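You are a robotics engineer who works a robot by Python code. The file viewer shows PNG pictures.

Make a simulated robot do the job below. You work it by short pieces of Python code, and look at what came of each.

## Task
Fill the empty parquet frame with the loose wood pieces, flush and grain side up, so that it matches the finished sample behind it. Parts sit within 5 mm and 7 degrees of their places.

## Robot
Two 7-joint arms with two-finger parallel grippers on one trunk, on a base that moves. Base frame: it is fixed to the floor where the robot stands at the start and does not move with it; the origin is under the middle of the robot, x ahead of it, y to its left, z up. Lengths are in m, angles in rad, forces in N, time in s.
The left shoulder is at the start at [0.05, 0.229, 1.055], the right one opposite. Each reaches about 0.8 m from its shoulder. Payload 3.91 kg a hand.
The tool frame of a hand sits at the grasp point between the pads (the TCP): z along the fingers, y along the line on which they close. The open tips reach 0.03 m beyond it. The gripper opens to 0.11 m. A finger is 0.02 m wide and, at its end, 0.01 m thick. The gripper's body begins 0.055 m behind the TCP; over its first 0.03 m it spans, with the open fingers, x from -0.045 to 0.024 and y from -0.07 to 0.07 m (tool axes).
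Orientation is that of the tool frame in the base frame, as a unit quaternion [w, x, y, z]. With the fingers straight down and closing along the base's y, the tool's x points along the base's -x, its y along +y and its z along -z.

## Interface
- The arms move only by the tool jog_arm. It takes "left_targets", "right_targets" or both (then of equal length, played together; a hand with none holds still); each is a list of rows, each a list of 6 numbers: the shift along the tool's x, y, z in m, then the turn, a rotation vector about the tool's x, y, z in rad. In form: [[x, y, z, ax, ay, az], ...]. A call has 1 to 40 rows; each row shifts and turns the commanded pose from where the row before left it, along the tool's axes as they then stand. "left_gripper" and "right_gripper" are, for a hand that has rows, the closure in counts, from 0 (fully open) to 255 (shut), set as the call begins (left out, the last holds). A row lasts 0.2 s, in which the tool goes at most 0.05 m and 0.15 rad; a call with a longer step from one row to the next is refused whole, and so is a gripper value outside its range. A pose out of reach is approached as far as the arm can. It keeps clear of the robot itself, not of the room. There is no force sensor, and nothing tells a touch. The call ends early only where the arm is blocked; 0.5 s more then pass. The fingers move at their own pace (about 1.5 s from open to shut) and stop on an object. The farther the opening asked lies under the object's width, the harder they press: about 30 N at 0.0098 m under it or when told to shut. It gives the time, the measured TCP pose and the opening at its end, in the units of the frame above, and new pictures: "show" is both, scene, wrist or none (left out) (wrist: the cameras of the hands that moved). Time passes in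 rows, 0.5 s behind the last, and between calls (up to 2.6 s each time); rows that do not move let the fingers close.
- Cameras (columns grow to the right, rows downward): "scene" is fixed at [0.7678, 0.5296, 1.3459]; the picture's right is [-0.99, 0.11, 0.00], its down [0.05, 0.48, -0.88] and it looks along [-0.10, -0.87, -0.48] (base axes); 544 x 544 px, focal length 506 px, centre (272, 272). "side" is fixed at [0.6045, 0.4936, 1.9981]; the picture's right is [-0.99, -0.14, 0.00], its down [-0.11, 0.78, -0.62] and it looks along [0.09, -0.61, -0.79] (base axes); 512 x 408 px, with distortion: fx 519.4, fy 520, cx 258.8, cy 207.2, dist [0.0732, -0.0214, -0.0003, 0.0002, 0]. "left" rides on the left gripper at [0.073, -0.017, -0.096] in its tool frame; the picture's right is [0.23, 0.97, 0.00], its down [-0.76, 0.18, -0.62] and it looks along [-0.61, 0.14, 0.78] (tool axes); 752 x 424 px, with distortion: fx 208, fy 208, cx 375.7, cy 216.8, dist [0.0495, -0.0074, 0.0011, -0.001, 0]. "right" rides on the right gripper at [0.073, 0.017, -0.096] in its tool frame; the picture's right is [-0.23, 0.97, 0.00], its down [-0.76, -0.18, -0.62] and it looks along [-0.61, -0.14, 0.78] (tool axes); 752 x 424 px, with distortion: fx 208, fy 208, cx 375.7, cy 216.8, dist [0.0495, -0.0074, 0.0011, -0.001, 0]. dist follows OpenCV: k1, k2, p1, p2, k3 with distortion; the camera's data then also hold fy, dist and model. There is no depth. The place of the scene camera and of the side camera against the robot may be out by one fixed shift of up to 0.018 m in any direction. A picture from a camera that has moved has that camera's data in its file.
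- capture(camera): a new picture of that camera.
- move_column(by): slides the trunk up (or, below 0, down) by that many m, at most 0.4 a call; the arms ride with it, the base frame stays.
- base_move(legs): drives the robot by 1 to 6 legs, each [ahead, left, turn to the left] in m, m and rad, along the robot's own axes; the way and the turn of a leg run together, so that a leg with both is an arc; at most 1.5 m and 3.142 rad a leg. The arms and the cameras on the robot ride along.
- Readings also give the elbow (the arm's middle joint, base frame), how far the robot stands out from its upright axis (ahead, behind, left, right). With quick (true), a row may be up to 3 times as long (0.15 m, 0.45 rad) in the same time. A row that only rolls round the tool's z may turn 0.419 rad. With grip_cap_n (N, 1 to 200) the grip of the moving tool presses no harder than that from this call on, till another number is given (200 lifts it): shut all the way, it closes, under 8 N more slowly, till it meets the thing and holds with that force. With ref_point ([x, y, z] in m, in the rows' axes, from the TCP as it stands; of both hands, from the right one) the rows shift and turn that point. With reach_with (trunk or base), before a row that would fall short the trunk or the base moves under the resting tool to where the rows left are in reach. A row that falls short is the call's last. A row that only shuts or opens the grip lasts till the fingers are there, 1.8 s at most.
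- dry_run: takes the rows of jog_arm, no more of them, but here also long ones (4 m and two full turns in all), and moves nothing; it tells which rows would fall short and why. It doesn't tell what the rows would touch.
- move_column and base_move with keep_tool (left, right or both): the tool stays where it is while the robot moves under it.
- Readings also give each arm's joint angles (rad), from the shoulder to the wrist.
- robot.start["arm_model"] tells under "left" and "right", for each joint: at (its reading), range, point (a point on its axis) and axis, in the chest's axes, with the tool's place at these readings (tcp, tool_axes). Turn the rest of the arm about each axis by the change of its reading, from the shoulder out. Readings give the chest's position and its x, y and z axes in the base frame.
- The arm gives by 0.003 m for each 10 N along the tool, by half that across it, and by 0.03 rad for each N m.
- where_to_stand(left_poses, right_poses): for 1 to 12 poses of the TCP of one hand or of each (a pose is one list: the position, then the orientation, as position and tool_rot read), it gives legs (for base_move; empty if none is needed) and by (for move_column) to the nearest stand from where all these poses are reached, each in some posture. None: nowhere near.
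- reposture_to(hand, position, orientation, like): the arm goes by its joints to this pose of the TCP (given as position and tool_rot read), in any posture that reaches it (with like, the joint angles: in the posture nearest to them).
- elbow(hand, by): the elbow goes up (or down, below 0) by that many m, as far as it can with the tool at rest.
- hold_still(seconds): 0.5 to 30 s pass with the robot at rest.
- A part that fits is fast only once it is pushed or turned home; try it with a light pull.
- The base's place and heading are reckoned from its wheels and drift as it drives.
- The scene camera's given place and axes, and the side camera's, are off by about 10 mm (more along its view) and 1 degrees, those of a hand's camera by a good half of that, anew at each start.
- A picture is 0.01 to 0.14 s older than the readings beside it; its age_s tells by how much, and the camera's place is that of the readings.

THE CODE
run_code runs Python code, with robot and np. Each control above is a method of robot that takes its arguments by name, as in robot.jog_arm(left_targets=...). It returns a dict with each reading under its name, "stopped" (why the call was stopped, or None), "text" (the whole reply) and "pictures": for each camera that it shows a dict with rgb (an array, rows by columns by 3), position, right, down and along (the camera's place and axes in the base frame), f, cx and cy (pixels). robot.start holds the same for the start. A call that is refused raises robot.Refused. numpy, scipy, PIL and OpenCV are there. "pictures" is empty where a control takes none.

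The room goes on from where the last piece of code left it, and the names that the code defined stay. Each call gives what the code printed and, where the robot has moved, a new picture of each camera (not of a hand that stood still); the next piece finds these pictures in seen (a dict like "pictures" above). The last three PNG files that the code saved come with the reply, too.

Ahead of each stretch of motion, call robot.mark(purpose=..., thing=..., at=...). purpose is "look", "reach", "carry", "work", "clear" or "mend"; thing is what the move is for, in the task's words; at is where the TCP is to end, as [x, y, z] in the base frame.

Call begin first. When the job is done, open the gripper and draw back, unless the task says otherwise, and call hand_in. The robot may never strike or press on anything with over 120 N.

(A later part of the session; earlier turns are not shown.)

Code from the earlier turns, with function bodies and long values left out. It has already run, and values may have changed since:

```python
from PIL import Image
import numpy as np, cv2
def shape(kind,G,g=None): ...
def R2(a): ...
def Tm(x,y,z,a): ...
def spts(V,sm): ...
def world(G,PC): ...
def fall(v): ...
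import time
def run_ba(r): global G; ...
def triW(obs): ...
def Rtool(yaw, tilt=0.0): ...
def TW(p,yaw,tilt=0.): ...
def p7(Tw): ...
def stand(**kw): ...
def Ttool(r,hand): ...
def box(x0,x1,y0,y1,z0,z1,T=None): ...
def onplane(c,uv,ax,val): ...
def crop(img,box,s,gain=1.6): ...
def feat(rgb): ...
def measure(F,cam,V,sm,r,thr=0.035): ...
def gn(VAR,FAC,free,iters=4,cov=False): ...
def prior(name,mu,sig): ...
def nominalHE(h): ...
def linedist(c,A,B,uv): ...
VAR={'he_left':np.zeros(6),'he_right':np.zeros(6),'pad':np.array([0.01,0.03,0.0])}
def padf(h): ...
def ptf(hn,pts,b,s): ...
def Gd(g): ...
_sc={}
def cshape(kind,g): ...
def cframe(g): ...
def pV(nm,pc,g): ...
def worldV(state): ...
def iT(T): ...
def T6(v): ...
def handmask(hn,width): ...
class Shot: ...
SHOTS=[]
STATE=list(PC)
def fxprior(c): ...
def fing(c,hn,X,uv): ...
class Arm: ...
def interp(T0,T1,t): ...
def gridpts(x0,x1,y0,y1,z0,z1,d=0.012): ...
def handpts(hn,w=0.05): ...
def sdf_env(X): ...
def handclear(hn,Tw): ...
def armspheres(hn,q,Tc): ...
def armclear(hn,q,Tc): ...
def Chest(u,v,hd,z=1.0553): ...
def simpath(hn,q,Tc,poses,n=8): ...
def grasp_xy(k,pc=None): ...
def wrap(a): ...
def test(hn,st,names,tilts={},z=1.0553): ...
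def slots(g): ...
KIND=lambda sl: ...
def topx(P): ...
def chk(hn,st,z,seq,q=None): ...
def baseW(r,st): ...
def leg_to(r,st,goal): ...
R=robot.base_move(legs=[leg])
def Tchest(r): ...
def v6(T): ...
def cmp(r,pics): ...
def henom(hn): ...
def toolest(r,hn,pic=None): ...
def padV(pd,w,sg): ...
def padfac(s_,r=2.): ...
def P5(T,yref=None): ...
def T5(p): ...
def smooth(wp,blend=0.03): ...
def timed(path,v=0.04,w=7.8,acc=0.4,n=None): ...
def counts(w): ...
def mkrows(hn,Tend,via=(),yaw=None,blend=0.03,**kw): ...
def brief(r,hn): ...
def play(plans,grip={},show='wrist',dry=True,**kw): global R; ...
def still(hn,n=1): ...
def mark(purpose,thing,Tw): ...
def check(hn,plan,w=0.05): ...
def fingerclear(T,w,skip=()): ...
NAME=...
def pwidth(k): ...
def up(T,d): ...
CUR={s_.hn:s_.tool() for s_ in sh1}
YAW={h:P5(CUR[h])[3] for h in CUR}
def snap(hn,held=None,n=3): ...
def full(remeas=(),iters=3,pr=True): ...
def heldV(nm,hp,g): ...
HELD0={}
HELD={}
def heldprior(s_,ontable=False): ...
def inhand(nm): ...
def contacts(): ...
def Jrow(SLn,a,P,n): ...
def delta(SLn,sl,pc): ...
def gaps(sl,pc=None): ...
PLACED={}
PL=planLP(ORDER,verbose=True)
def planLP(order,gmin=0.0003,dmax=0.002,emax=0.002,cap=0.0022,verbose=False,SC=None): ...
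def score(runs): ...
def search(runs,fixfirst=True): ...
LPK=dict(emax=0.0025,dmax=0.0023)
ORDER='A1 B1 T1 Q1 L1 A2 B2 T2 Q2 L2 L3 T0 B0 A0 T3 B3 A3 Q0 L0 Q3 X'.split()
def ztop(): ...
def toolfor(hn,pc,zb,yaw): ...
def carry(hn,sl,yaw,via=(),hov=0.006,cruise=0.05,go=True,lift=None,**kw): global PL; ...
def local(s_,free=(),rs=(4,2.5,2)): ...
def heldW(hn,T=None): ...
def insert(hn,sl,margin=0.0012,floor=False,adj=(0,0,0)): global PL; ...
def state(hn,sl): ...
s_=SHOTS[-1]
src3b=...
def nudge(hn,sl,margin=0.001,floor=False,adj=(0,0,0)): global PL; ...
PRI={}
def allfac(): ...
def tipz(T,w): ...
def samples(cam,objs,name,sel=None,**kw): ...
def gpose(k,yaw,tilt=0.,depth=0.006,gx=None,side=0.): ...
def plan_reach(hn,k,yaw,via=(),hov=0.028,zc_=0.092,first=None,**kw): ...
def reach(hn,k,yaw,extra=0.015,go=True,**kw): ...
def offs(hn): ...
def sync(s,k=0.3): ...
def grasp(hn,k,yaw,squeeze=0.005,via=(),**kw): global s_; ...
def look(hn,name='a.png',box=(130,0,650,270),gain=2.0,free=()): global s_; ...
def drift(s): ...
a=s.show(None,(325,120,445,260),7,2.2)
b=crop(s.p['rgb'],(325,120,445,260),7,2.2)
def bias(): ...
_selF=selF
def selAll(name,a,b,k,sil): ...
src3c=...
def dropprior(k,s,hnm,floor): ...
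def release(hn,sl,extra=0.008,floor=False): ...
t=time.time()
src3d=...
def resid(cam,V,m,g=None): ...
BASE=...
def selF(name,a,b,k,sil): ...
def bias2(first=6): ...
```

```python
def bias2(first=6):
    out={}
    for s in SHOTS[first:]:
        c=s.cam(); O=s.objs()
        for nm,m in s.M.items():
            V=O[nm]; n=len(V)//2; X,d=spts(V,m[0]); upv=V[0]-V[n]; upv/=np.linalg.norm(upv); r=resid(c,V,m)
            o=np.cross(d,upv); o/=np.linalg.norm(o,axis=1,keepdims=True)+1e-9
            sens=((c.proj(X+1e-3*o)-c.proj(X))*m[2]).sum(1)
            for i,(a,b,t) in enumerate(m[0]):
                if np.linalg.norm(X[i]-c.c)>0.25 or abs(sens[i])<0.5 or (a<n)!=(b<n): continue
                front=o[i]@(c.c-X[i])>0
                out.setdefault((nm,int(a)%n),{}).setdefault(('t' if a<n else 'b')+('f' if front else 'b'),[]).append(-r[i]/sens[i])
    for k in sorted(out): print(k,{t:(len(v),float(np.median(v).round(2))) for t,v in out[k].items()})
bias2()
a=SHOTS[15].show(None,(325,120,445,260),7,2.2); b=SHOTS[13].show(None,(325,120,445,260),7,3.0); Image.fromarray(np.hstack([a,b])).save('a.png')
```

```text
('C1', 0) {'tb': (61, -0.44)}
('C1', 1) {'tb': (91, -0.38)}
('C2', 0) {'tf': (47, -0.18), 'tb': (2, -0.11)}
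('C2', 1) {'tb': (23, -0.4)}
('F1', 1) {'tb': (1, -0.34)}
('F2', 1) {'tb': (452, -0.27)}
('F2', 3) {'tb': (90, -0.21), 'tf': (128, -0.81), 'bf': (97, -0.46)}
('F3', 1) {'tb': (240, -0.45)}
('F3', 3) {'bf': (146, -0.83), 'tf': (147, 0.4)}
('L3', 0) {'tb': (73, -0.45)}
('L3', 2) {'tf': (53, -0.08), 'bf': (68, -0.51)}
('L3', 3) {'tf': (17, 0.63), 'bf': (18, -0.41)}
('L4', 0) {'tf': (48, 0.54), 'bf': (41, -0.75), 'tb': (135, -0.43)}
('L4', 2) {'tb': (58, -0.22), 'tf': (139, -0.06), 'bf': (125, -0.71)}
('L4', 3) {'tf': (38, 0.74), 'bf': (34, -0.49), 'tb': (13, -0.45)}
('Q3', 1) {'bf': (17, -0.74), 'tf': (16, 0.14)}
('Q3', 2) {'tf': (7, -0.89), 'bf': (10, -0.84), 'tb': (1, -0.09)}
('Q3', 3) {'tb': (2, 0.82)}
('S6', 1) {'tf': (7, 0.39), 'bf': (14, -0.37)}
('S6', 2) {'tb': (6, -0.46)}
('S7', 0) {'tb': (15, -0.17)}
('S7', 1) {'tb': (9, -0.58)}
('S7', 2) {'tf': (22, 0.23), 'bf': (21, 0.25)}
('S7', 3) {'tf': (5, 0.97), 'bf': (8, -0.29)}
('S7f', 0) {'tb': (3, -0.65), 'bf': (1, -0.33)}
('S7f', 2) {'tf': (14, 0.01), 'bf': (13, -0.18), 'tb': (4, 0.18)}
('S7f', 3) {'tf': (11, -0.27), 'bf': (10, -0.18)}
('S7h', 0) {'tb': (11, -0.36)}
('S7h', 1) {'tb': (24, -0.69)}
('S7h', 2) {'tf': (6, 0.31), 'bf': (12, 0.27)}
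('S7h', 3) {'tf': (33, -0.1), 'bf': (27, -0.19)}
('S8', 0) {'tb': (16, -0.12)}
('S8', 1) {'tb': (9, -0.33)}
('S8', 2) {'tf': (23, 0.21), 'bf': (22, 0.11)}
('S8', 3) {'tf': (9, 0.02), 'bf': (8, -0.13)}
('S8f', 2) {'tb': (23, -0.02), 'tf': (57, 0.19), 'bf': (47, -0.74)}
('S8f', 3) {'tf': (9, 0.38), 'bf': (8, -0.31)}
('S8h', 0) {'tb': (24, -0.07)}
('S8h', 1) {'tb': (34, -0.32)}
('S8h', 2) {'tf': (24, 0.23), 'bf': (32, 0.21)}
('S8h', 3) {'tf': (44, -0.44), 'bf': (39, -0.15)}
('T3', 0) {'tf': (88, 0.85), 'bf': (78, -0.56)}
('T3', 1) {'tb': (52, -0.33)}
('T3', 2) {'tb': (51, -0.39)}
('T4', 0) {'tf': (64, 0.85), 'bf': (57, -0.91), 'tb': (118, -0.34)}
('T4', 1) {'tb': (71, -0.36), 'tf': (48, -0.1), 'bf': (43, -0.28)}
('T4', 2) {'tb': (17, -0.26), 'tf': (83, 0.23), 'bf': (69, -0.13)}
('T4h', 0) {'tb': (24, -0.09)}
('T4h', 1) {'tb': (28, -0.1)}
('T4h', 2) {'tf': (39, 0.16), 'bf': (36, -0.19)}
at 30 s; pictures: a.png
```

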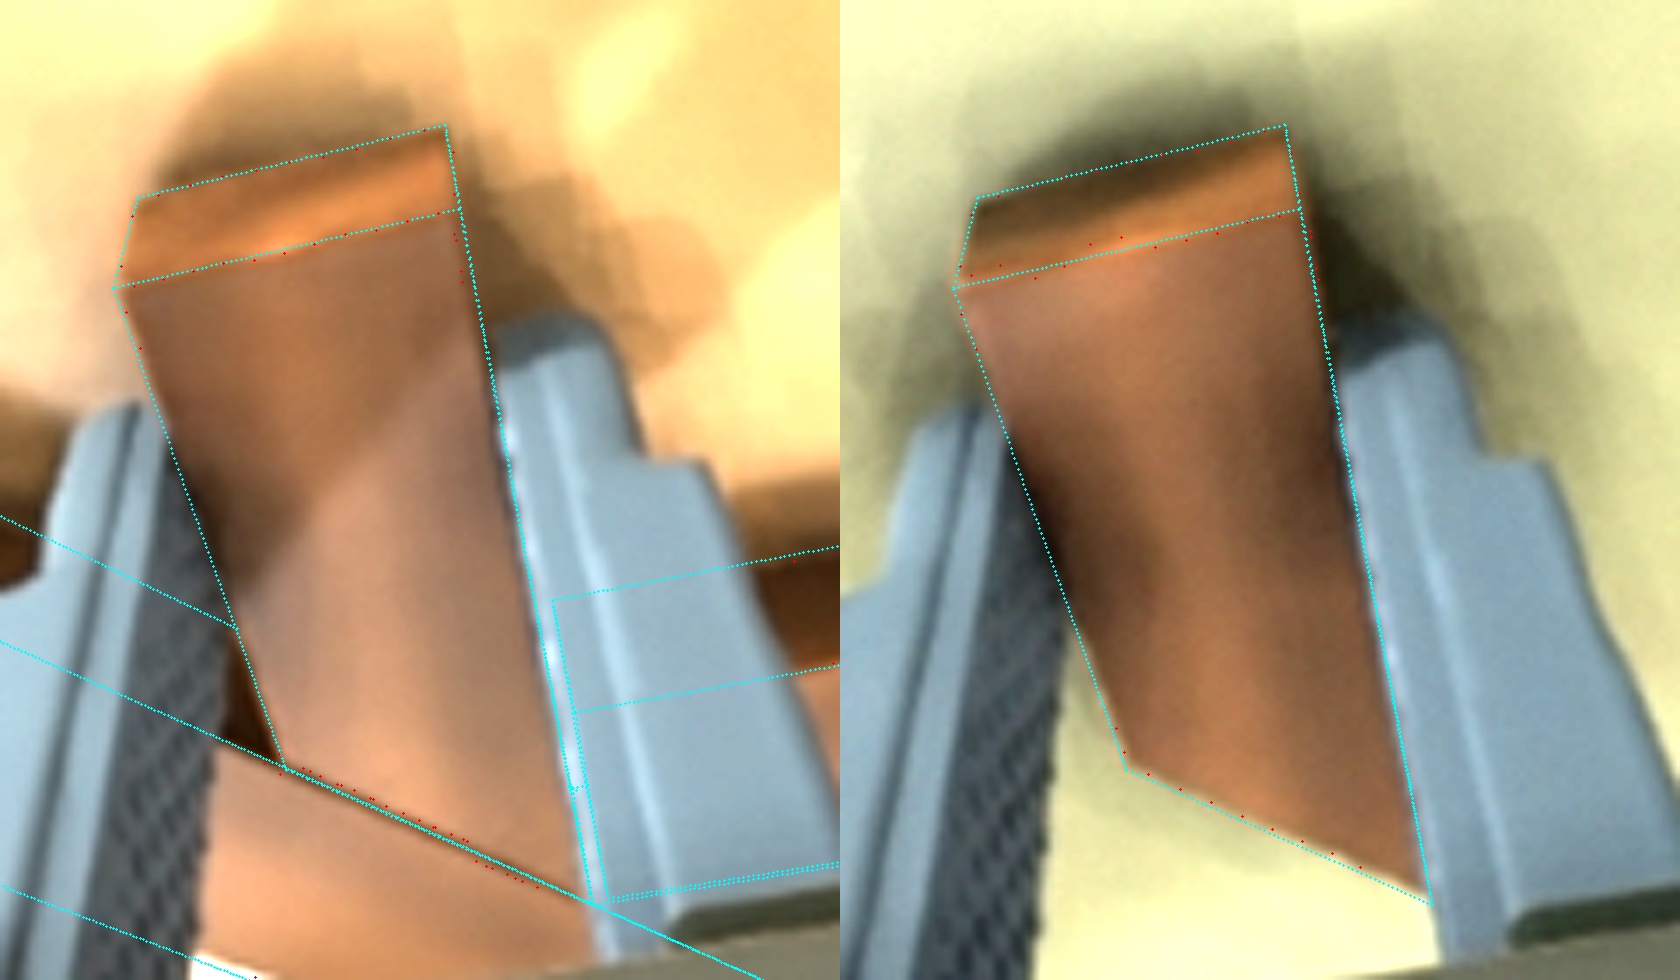

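```python
src3e=src3d.replace("wt=np.where(top|bot,wt,0.4)","wt=np.where(top,np.where(ov<=0,1.,0.2),np.where(bot,0.55,0.3))")
exec(src3e)
for s in SHOTS: s.__class__=Shot
def offs_poly(P,ds):
    P=np.array(P,float); n=len(P); out=[]
    for i in range(n):
        e0=P[i]-P[i-1]; e1=P[(i+1)%n]-P[i]; n0=np.array([-e0[1],e0[0]])/np.linalg.norm(e0); n1=np.array([-e1[1],e1[0]])/np.linalg.norm(e1)
        out.append(P[i]+np.linalg.solve(np.array([n0,n1]),[ds[i-1],ds[i]]))
    return np.array(out)
def cshape(kind,g):
    key=(kind,g[0],g[1],g[2],g[13],g[14])
    if key not in _sc:
        if len(_sc)>3000: _sc.clear()
        P=shape(kind,Gd(g))
        if kind=='S': P=offs_poly(P,[0,g[13],0,0])
        if kind=='T': P=offs_poly(P,[g[14],0,0])
        _sc[key]=P
    return _sc[key]
VAR['G']=np.r_[VAR['G'][:13],0,0]
BASE=BASE[:-1]+[(lambda g:np.r_[(g[2]-0.001)/0.0005,(g[0]-0.056)/0.0005,(g[1]-0.03)/0.0005,(g[5]-0.24324)/0.001,(g[8:13]-[0.0004,0,0.0001,0.0001,0.0004])/[0.0002,0.0001,0.0003,0.0003,0.0002],g[13:15]/0.0004],['G'],None)]
def contacts():
    g=VAR['G'].copy(); SLn=slots(g); g0=g.copy(); g0[[2,13,14]]=0; sc=g[5]/(8**.5*(g[0]+g[1])); g0[:2]*=sc
    Pn={n:pV(KIND(n),pc,g0) for n,pc in SLn.items()}; Fo=cframe(g); allp={**Pn,**Fo}; real={**{n:pV(KIND(n),pc,g) for n,pc in SLn.items()},**Fo}; out=[]
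    for a in Pn:
        A=Pn[a][:len(Pn[a])//2,:2]
        for b in allp:
            if b==a or (b in Pn and b<a): continue
            B=allp[b][:len(allp[b])//2,:2]; gp=lambda n:(real[b][:,:2]@n).min()-(real[a][:,:2]@n).max()
            for i in range(len(A)):
                p,q=A[i],A[(i+1)%len(A)]; l=np.linalg.norm(q-p); t=(q-p)/l; n=np.array([t[1],-t[0]])
                for j in range(len(B)):
                    r,s=B[j],B[(j+1)%len(B)]
                    if abs(n@(r-p))<0.0015 and abs(n@(s-p))<0.0015 and t@(s-r)<0:
                        lo=max(0,t@(s-p)); hi=min(l,t@(r-p))
                        if hi-lo>0.005:
                            for x in(lo,hi): out.append((a,b,p+t*x,n,gp(n)))
            if a[0] in 'LA' and b[0]=='F':
                n=R2(int(b[1])*np.pi/2)[:,0]; near=[p for p in A if abs(n@p-g[5]/2)<0.001]
                if len(near)==1: out.append((a,b,near[0],n,gp(n)))
    return SLn,out
for it in range(2): full(SHOTS,pr=it==1)
print([s.rms() for s in SHOTS]); print(gaps('A1'),gaps('B1'))
for k in('S8h','S7h','T4h'): print(inhand(k))
print({k:round(pwidth(k)*1e3,2) for k in'STQL'},{(a,b):round(g*1e3,2) for a,b,P,n,g in contacts()[1] if a[-1]=='1'})
sync(s_); state('right','T1')
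```

```text
G [ 55.85  29.68   0.86  19.51   8.69 243.07  32.19  40.05   0.34   0.1   -0.16   0.2    0.8    0.13   0.02] [0.11 0.15 0.15 0.13 0.12 0.22 0.05 0.26 0.12 0.03 0.07 0.12 0.14 0.12 0.15]
st1 [ 631.3  -388.38  799.98 -455.22] [0.18 0.19 0.41 0.8 ]
he_left [ -1.46   1.27  -9.41  -4.72 -11.12   6.05] [0.21 0.31 0.36 1.23 1.19 1.05]
he_right [-1.32  1.34  4.1  -7.25 11.32  6.79] [0.1  0.24 0.32 0.56 0.62 0.66]
pad [ 9.6  30.04  0.59] [0.08 0.37 0.08]
[(1099, 0.08), (821, 0.12), (249, 0.06), (267, 0.08), (753, 0.08), (538, 0.16), (446, 0.12), (343, 0.11), (260, 0.06), (253, 0.09), (251, 0.08), (220, 0.08), (414, 0.09), (429, 0.08), (526, 0.07), (485, 0.09), (477, 0.1), (489, 0.12), (480, 0.11), (265, 0.11)]
{'B1': [2.18, 2.08], 'F2': [1.82], 'C2': [0.82, 0.7], 'F3': [0.37, 0.28]} {'A1': [2.18, 2.08], 'F2': [-0.05, -0.01]}
in hand pos [ 7.36  0.   31.28] x-axis [-1.     -0.0011 -0.0019] z-axis [ 0.0019  0.0011 -1.    ]
in hand pos [-2.51 -0.04 30.08] x-axis [-1.      0.0003  0.0038] z-axis [-0.0038 -0.0002 -1.    ]
in hand pos [  0.4  -19.69  33.91] x-axis [-1.     -0.003   0.0036] z-axis [-0.0036 -0.0013 -1.    ]
{'S': np.float64(28.82), 'T': np.float64(38.43), 'Q': np.float64(54.99), 'L': np.float64(28.82)} {('A1', 'B1'): np.float64(1.07), ('A1', 'Q1'): np.float64(1.07), ('A1', 'L2'): np.float64(1.27), ('A1', 'F2'): np.float64(0.75), ('A1', 'C2'): np.float64(0.24), ('A1', 'F3'): np.float64(0.7), ('B1', 'L1'): np.float64(1.07), ('B1', 'Q1'): np.float64(1.07), ('B1', 'T1'): np.float64(1.07), ('B1', 'F2'): np.float64(0.7), ('L1', 'Q0'): np.float64(1.07), ('L1', 'Q1'): np.float64(1.07), ('L1', 'T1'): np.float64(1.07), ('L1', 'L2'): np.float64(1.27), ('L1', 'X'): np.float64(1.07), ('L1', 'F2'): np.float64(0.9), ('T1', 'F2'): np.float64(0.45)}
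arm error now [-0.15 -0.26  0.7 ] [ 2.  -3.1 -6.3]
vis-cmd [-0.2 -0.2 -0.5 -3.   2.   6.3] pure(world) [ 1.4 -1.  -0.6] bottom-rim 5.6 tips-rim 17.2 tilt [-0.005  -0.0035] {'B1': [1.95, 2.48], 'F2': [1.47, 0.81]}
at 30 s; pictures: none, as the robot has not moved
```

```python
print([round(((s.tool()@[0,-0.02,0.03,1])[2]-ztop())*1e3,2) for s in SHOTS[9:12]])
TIP=0.0315
insert('right','T1',margin=0.001); look('right',free=list(PLACED.values())); state('right','T1')
```

```text
[np.float64(1.27), np.float64(1.14), np.float64(0.78)]
clear {'T1': 1.7, 'Q1': 2.2, 'L1': 2.2, 'A2': 2.2, 'B2': 2.1, 'T2': 1.6, 'Q2': 2.1, 'L2': 1.1, 'L3': 2.0, 'T0': 2.2, 'B0': 2.2, 'A0': 1.1, 'T3': 2.2, 'B3': 2.2, 'A3': 2.2, 'Q0': 1.8, 'L0': 1.7, 'Q3': 1.2, 'X': 1.3}
now {'B1': [2.1, 2.27], 'F2': [1.32, 1.15]} 
entry {'B1': [1.7, 1.76], 'F2': [1.7, 1.7]} 
final {'B1': [0.92, 0.98], 'F2': [0.3, 0.3]} drop 0.0084
t 30.9 right stopped None w 0.0378 elbow [-0.209 -0.282  0.268] chest z 1.0488 q [ 1.63  0.35 -1.62  2.09 -1.54  1.52 -0.3 ] read-cmd [ 0.6 -0.2 -0.7 -3.8  3.1 -1.6]
(241, 0.1) noise [ 0.2  0.2 -0.2 -1.4 -0.4  0.3] in hand pos [  0.45 -19.68  33.85] x-axis [-1.     -0.0036  0.0039] z-axis [-0.0038 -0.002  -1.    ]
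vis-cmd [ 0.8 -0.4 -1.3 -5.   3.  -0.4] pure(world) [1.2 0.  0.2] bottom-rim -9.8 tips-rim 2.2 tilt [-0.0056 -0.0032] {'B1': [1.75, 1.82], 'F2': [0.09, 0.09]}
at 31 s; pictures: scene, right, side, a.png
```

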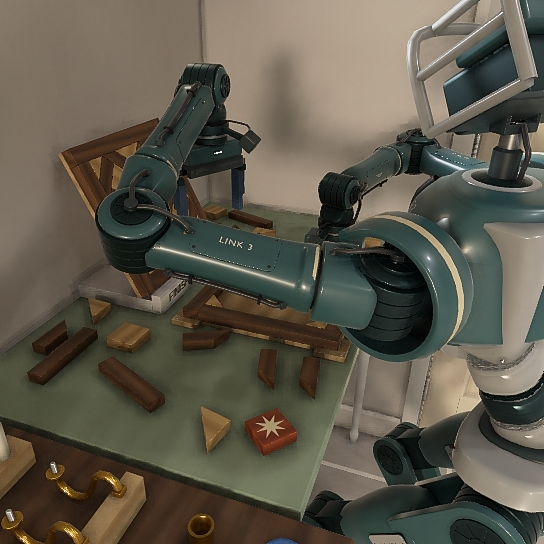

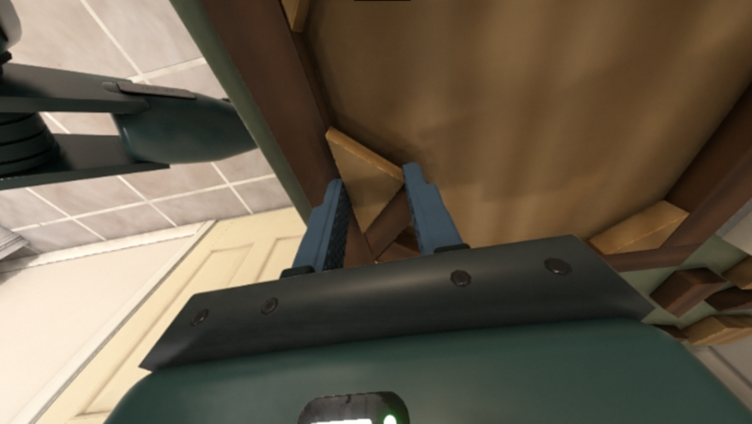

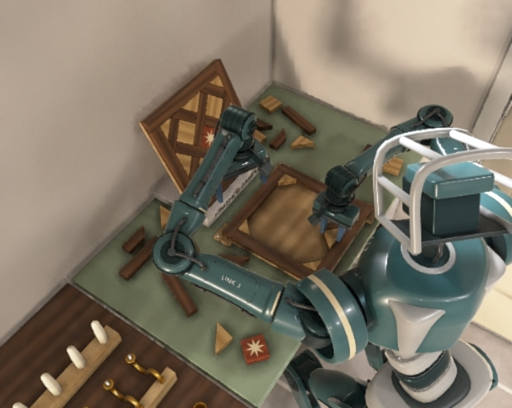

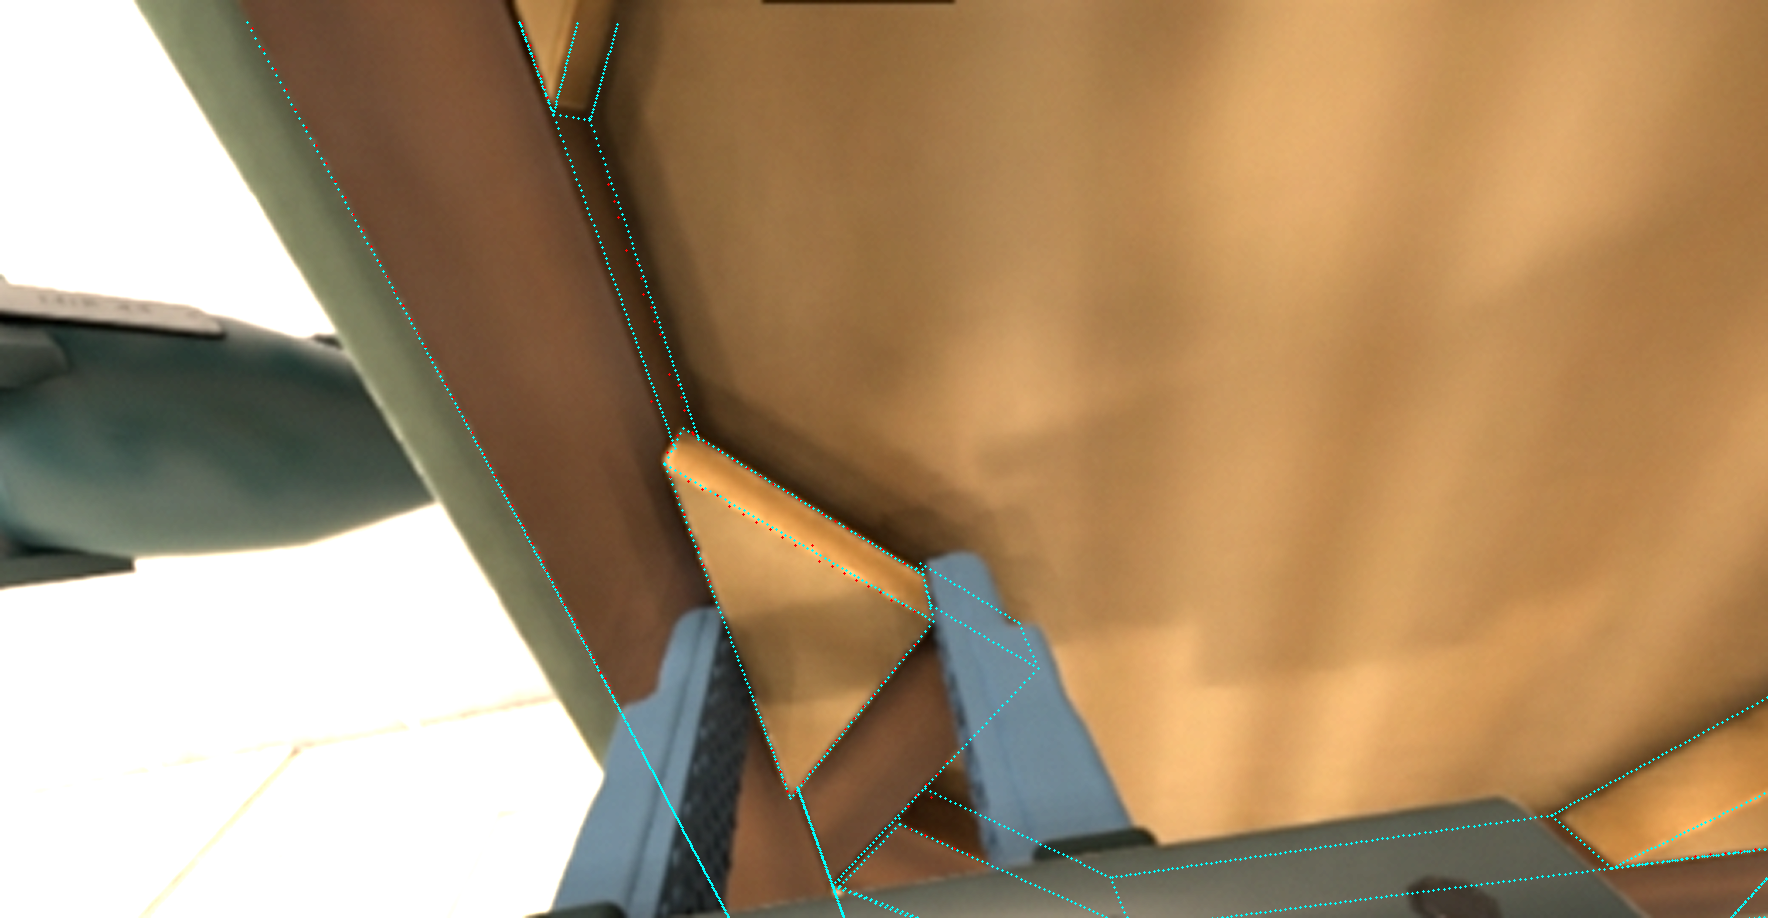

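```python
def whatif(hn,sl,d=(0,0,0)):
    VAR['_w']=heldW(hn,s_.tool())[0]+np.array(d); PLACED[sl]='_w'
    try: print('offset',(delta(slots(VAR['G']),sl,VAR['_w'])*1e3).round(1),end=' '); planLP(ORDER,**LPK)
    finally: PLACED.pop(sl); VAR.pop('_w')
whatif('right','T1'); whatif('right','T1',(0,-0.0015,0))
print({s:(delta(slots(VAR['G']),s,VAR[k])*1e3).round(1) for s,k in PLACED.items()})
```

```text
offset [-0.4  0.8 -0.1] clear {'Q1': 2.2, 'L1': 2.2, 'A2': 2.2, 'B2': 2.1, 'T2': 1.6, 'Q2': 2.2, 'L2': 1.1, 'L3': 2.0, 'T0': 2.2, 'B0': 2.2, 'A0': 1.1, 'T3': 2.2, 'B3': 2.2, 'A3': 2.2, 'Q0': 1.6, 'L0': 1.4, 'Q3': 1.1, 'X': 1.2}
offset [-0.4 -0.7 -0.1] clear {'Q1': 2.2, 'L1': 2.2, 'A2': 2.2, 'B2': 2.1, 'T2': 1.6, 'Q2': 2.1, 'L2': 1.1, 'L3': 2.0, 'T0': 2.2, 'B0': 2.2, 'A0': 1.1, 'T3': 2.2, 'B3': 2.2, 'A3': 2.2, 'Q0': 1.8, 'L0': 1.7, 'Q3': 1.2, 'X': 1.3}
{'A1': array([ 1. , -0.3, -2.1]), 'B1': array([-0.8, -0.6,  1.2])}
at 31 s; pictures: none, as the robot has not moved
```

```python
def seat(hn,sl,margin=0.001,floor=False,adj=(0,0,0),k=0.8):
    global PL
    T=s_.tool(); PL=planLP(ORDER,**LPK); pc=PL[sl][0]+np.array(adj); y=YAW[hn]
    Tf=toolfor(hn,pc,VAR['G'][4]+0.0003,y)
    if not floor: Tf=up(Tf,max(0,ztop()+margin-tipz(Tf,R[hn+'_width'])))
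    e=v6(iT(T)@Tf); tp=np.array([0,0,0.035]); dt=e[:3]+np.cross(e[3:],tp); row=np.r_[k*dt,0,0,0.5*e[5]]; print('seat',(row*1e3).round(1),gaps(sl,pc))
    play({hn:([[float(x) for x in row]],[CUR[hn]@T6(row)],y)},show=None,dry=False)
    look(hn,free=list(PLACED.values())); state(hn,sl)
seat('right','T1',adj=(0,-0.0005,0),k=1.0)
release('right','T1',0.008)
reach('right','Q3',-79,extra=0.014); look('right',free=['Q3'])
```

```text
clear {'T1': 1.7, 'Q1': 2.2, 'L1': 2.2, 'A2': 2.2, 'B2': 2.1, 'T2': 1.6, 'Q2': 2.1, 'L2': 1.1, 'L3': 2.0, 'T0': 2.2, 'B0': 2.2, 'A0': 1.1, 'T3': 2.2, 'B3': 2.2, 'A3': 2.2, 'Q0': 1.8, 'L0': 1.7, 'Q3': 1.2, 'X': 1.3}
seat [-1.5  0.2  1.2  0.   0.  -0.1] {'B1': [0.57, 0.63], 'F2': [0.3, 0.3]}
t 31.4 right stopped None w 0.0378 elbow [-0.211 -0.283  0.268] chest z 1.0488 q [ 1.63  0.36 -1.62  2.09 -1.54  1.52 -0.3 ] read-cmd [ 0.4 -0.6 -0.2 -2.2  4.1 -1.6]
(230, 0.1) noise [ 0.4  0.2  0.2 -1.7 -0.3  1.4] in hand pos [  0.48 -19.67  33.8 ] x-axis [-1.     -0.004   0.0041] z-axis [-0.0041 -0.0025 -1.    ]
vis-cmd [ 0.6 -0.  -0.3 -4.4  3.4  0.5] pure(world) [ 1.5 -0.1 -0.8] bottom-rim -12.0 tips-rim 0.0 tilt [-0.0055 -0.0039] {'B1': [0.25, 0.41], 'F2': [0.66, 0.55]}
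t 32.0 right stopped None w 0.0468 elbow [-0.211 -0.283  0.268] chest z 1.0488 q [ 1.63  0.36 -1.62  2.09 -1.54  1.52 -0.3 ] read-cmd [ 0.4 -0.7  0.  -1.7  3.5 -1.6]
(231, 0.12) noise [ 0.5  0.3  0.1 -2.5 -0.2  1.6] 
drift {'T4f': (-0.0, 0.0, -0.2)}
moved [-0.1  0.3 -0.7] {'B1': [0.57, 0.77], 'F2': [0.54, 0.38]}
arm error now [0.02 0.53 0.09] [ 2.1 -4.  -0.5]
check right 11 rows; err 0.000 q [ 1.62  1.13 -1.6   1.77 -1.54  1.59 -1.58] elbow [-0.421 -0.381  0.256] arm [0.453 0.044 0.337 0.321 0.175] hand [0.449 0.1   0.278 0.254]
fingers {'Q3': 0.007}
t 34.7 right stopped None w 0.0689 elbow [-0.417 -0.381  0.257] chest z 1.0517 q [ 1.59  1.12 -1.56  1.76 -1.56  1.6  -1.58] read-cmd [-3.8  1.6 -0.3  3.5 -1.5  1.4]
(236, 0.12) noise [ 0.7  0.2  0.5 -1.2 -1.   0.2]
at 35 s; pictures: scene, right, side, b.png, a.png
```

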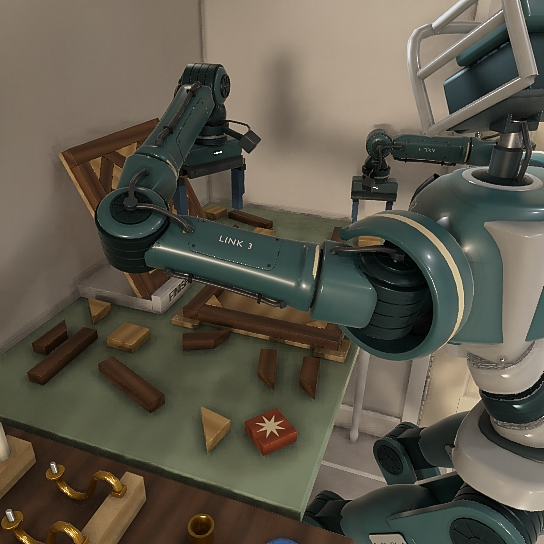

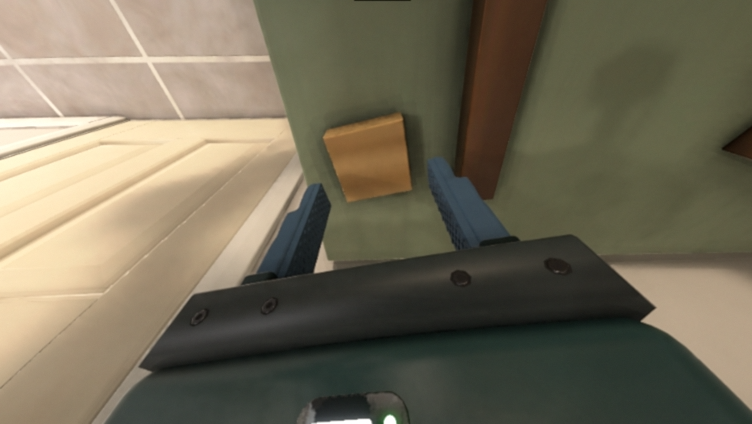

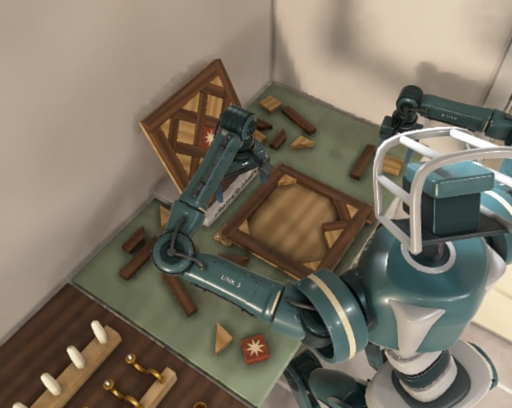

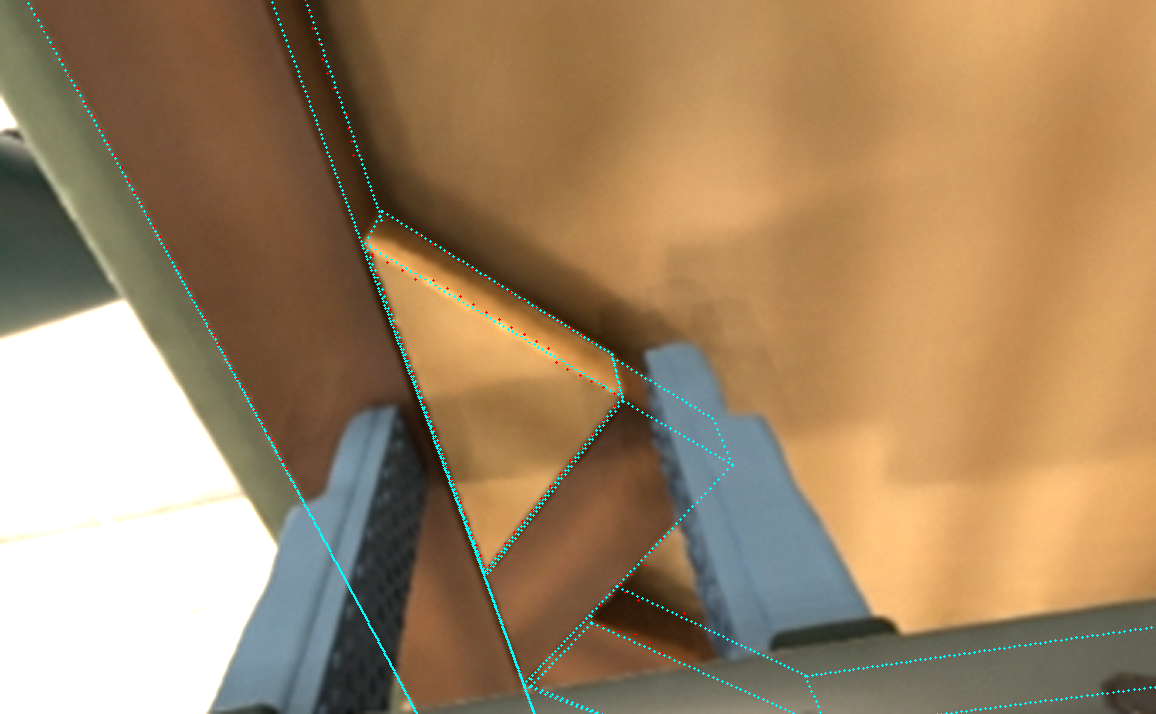

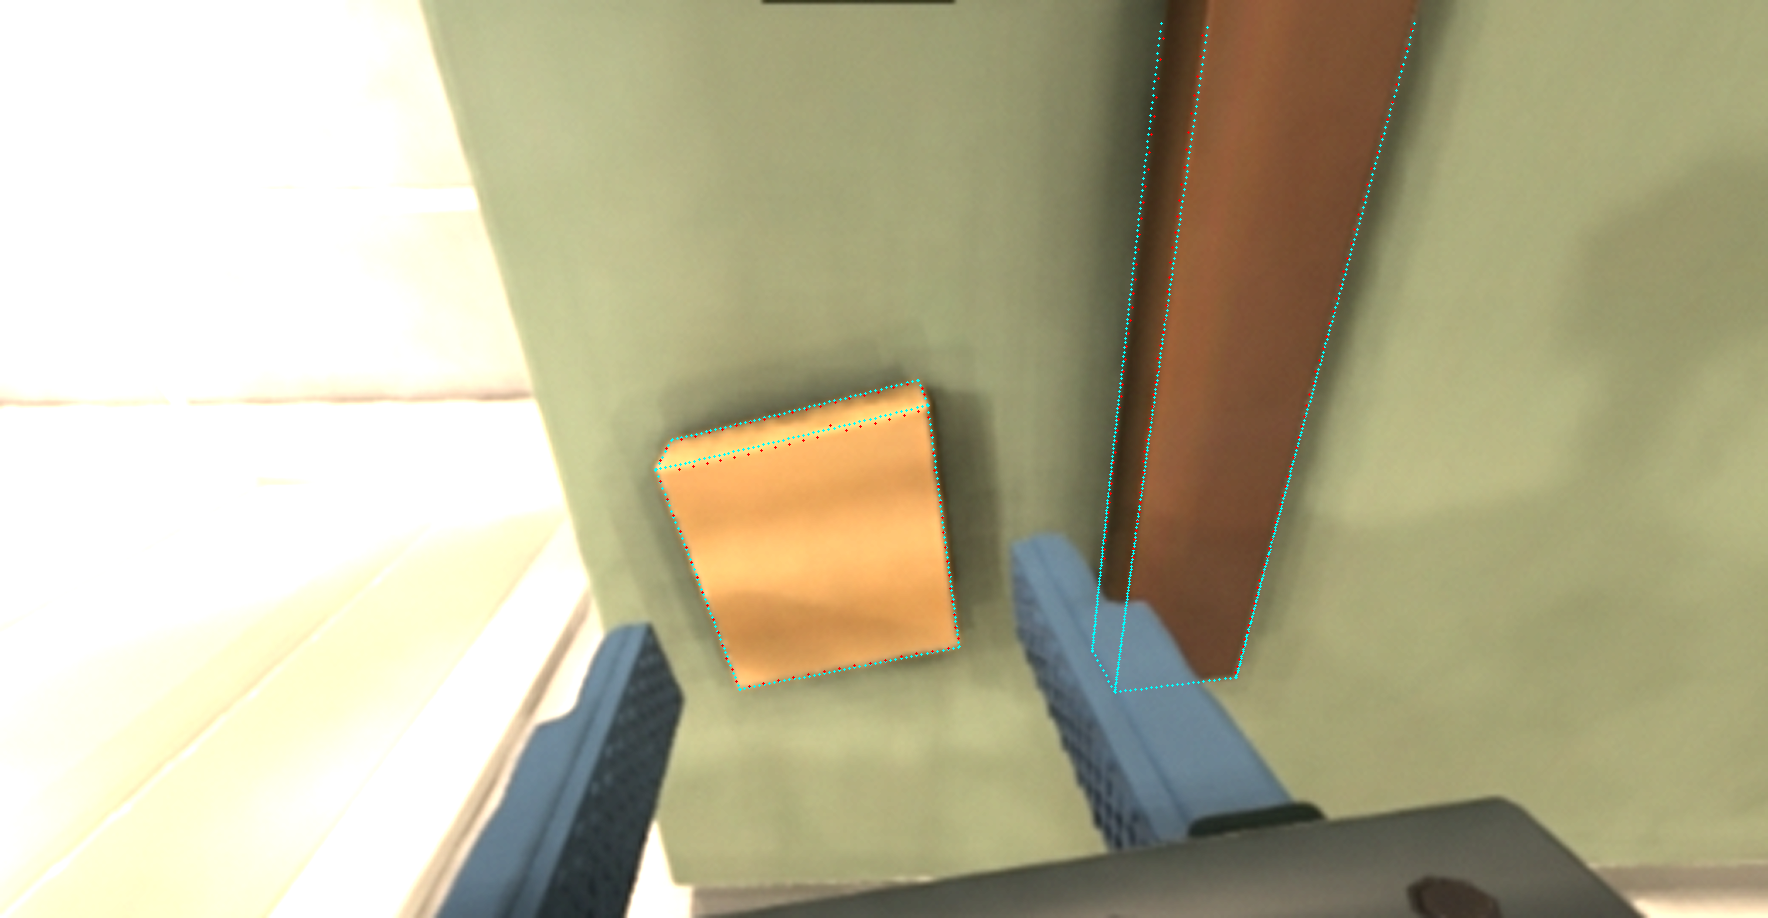

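```python
offs('right'); sync(s_); 
s1_=s_; look('right',free=['Q3']); print((v6(iT(s1_.tool())@s_.tool())*1e3).round(2)); print(s1_.p['position'],s_.p['position'],seen['right']['position'])
```

```text
n16 [ 1.21 -0.86 -1.41] [1.5 1.6 1.6]
n17 [ 3.15 -0.76 -0.91] [-0.8  4.1 -3.6]
n18 [ 2.21 -0.92 -0.57] [-3.1  2.6  3.5]
n19 [ 1.4  -1.01 -0.56] [ 2.4 -2.3 -5.5]
n20 [1.21 0.05 0.22] [ 3.4 -4.3  1.2]
n21 [ 1.54 -0.13 -0.79] [ 3.8 -3.6  0.3]
n22 [ 1.51 -0.07 -0.9 ] [ 3.5 -4.   0. ]
n23 [ 4.13 -3.09 -1.4 ] [-1.2  1.6 -1.1]
arm error now [ 2.14 -2.51  0.02] [-2.4  1.5 -2. ]
(236, 0.12) noise [ 0.7  0.2  0.4 -1.2 -0.9  0.3] 
[-0.01 -0.03 -0.07  0.03  0.15  0.07]
[ 0.4057 -0.5822  0.9683] [ 0.4057 -0.5822  0.9683] [ 0.4057 -0.5822  0.9683]
at 35 s; pictures: a.png
```

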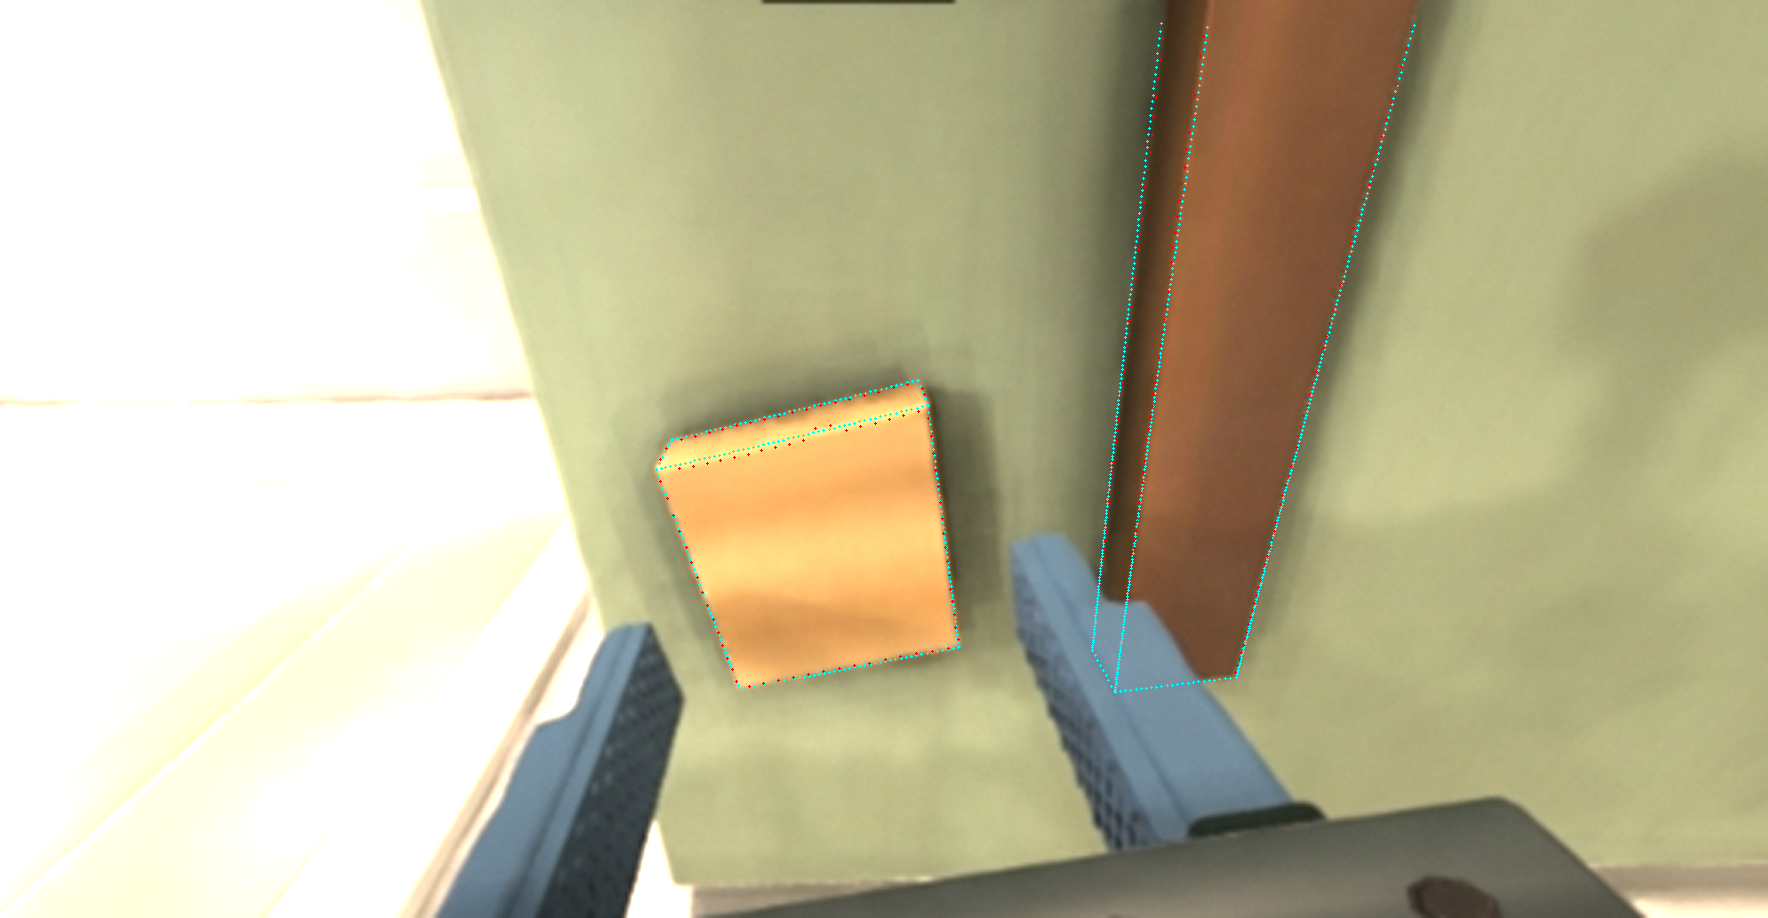

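```python
d=SHOTS.pop(); VAR.pop(d.id); s_=SHOTS[-1]
def timed(path,v=0.04,w=7.8,acc=0.4,n=None,dec=0.2):
    d=np.diff(path,axis=0); c=np.maximum(np.linalg.norm(d[:,:3],axis=1)/v,np.hypot(d[:,3],d[:,4])/w)+1e-9; s=np.r_[0,np.cumsum(c)]; L=s[-1]
    if acc>0.6: dec=0.35
    N=n or 1
    while True:
        k=np.arange(N); sp=np.minimum(1,np.minimum((k+1)*acc,(N-k-0.3)*dec))
        if sp.sum()>=L: break
        N+=1
    ss=np.cumsum(sp)/sp.sum()*L
    return np.stack([np.interp(ss,s,path[:,j]) for j in range(5)],1)
s_.contact=True
grasp('right','Q3',-79,squeeze=0.005)
carry('right','Q1',-45); look('right',free=list(PLACED.values())); sync(s_); state('right','Q1')
```

```text
arm error now [ 2.28 -2.6   0.07] [-2.6  1.7 -1.7]
fingers {'Q3': 0.007}
t 35.6 right stopped None w 0.0689 elbow [-0.419 -0.383  0.247] chest z 1.0517 q [ 1.53  1.13 -1.58  1.76 -1.6   1.53 -1.57] read-cmd [-1.6  1.1 -0.1  3.1 -1.5  0.4]
t 36.4 right stopped None w 0.0546 elbow [-0.419 -0.383  0.247] chest z 1.0517 q [ 1.53  1.13 -1.58  1.76 -1.6   1.53 -1.57] read-cmd [-1.9  0.8 -0.2  3.1 -1.5  0.4]
(259, 0.09) in hand pos [ 1.56  0.01 34.07] x-axis [-0.0005  1.     -0.0021] z-axis [-0.0039 -0.0021 -1.    ] width 0.0550
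arm error now [ 0.47 -1.35  0.24] [-2.2  2.4 -0.2]
clear {'Q1': 2.2, 'L1': 2.2, 'A2': 2.2, 'B2': 2.1, 'T2': 1.6, 'Q2': 2.1, 'L2': 1.1, 'L3': 2.0, 'T0': 2.2, 'B0': 2.2, 'A0': 1.1, 'T3': 2.2, 'B3': 2.2, 'A3': 2.2, 'Q0': 1.8, 'L0': 1.7, 'Q3': 1.2, 'X': 1.3}
check right 12 rows; err 0.000 q [ 1.6   0.47 -1.55  1.94 -1.54  1.6  -1.34] elbow [-0.232 -0.305  0.26 ] arm [0.409 0.043 0.299 0.288 0.164] hand [0.404 0.099 0.241 0.219]
piece passes {}
t 39.2 right stopped None w 0.0546 elbow [-0.231 -0.302  0.266] chest z 1.0513 q [ 1.62  0.46 -1.57  1.92 -1.52  1.58 -1.34] read-cmd [-1.   2.4 -0.9  2.4  0.6  2.5]
(403, 0.16) noise [ 0.7 -0.3  0.   0.3 -2.3 -1.4] in hand pos [ 1.66  0.02 34.03] x-axis [-0.0007  1.     -0.0019] z-axis [-0.0054 -0.0019 -1.    ]
drift {'S7f': (0.1, 0.0, 6.7), 'T4f': (0.1, -0.0, -0.4)}
arm error now [1.49 0.54 0.51] [-3.7  0.4 -1.1]
vis-cmd [-0.4  1.1 -0.4  2.9 -2.3  1.1] pure(world) [ 3.3  0.1 -0.5] bottom-rim 6.5 tips-rim 18.6 tilt [0.0017 0.0028] {'A1': [3.99, 3.95], 'B1': [2.22, 2.49]}
at 39 s; pictures: scene, right, side, b.png, a.png
```

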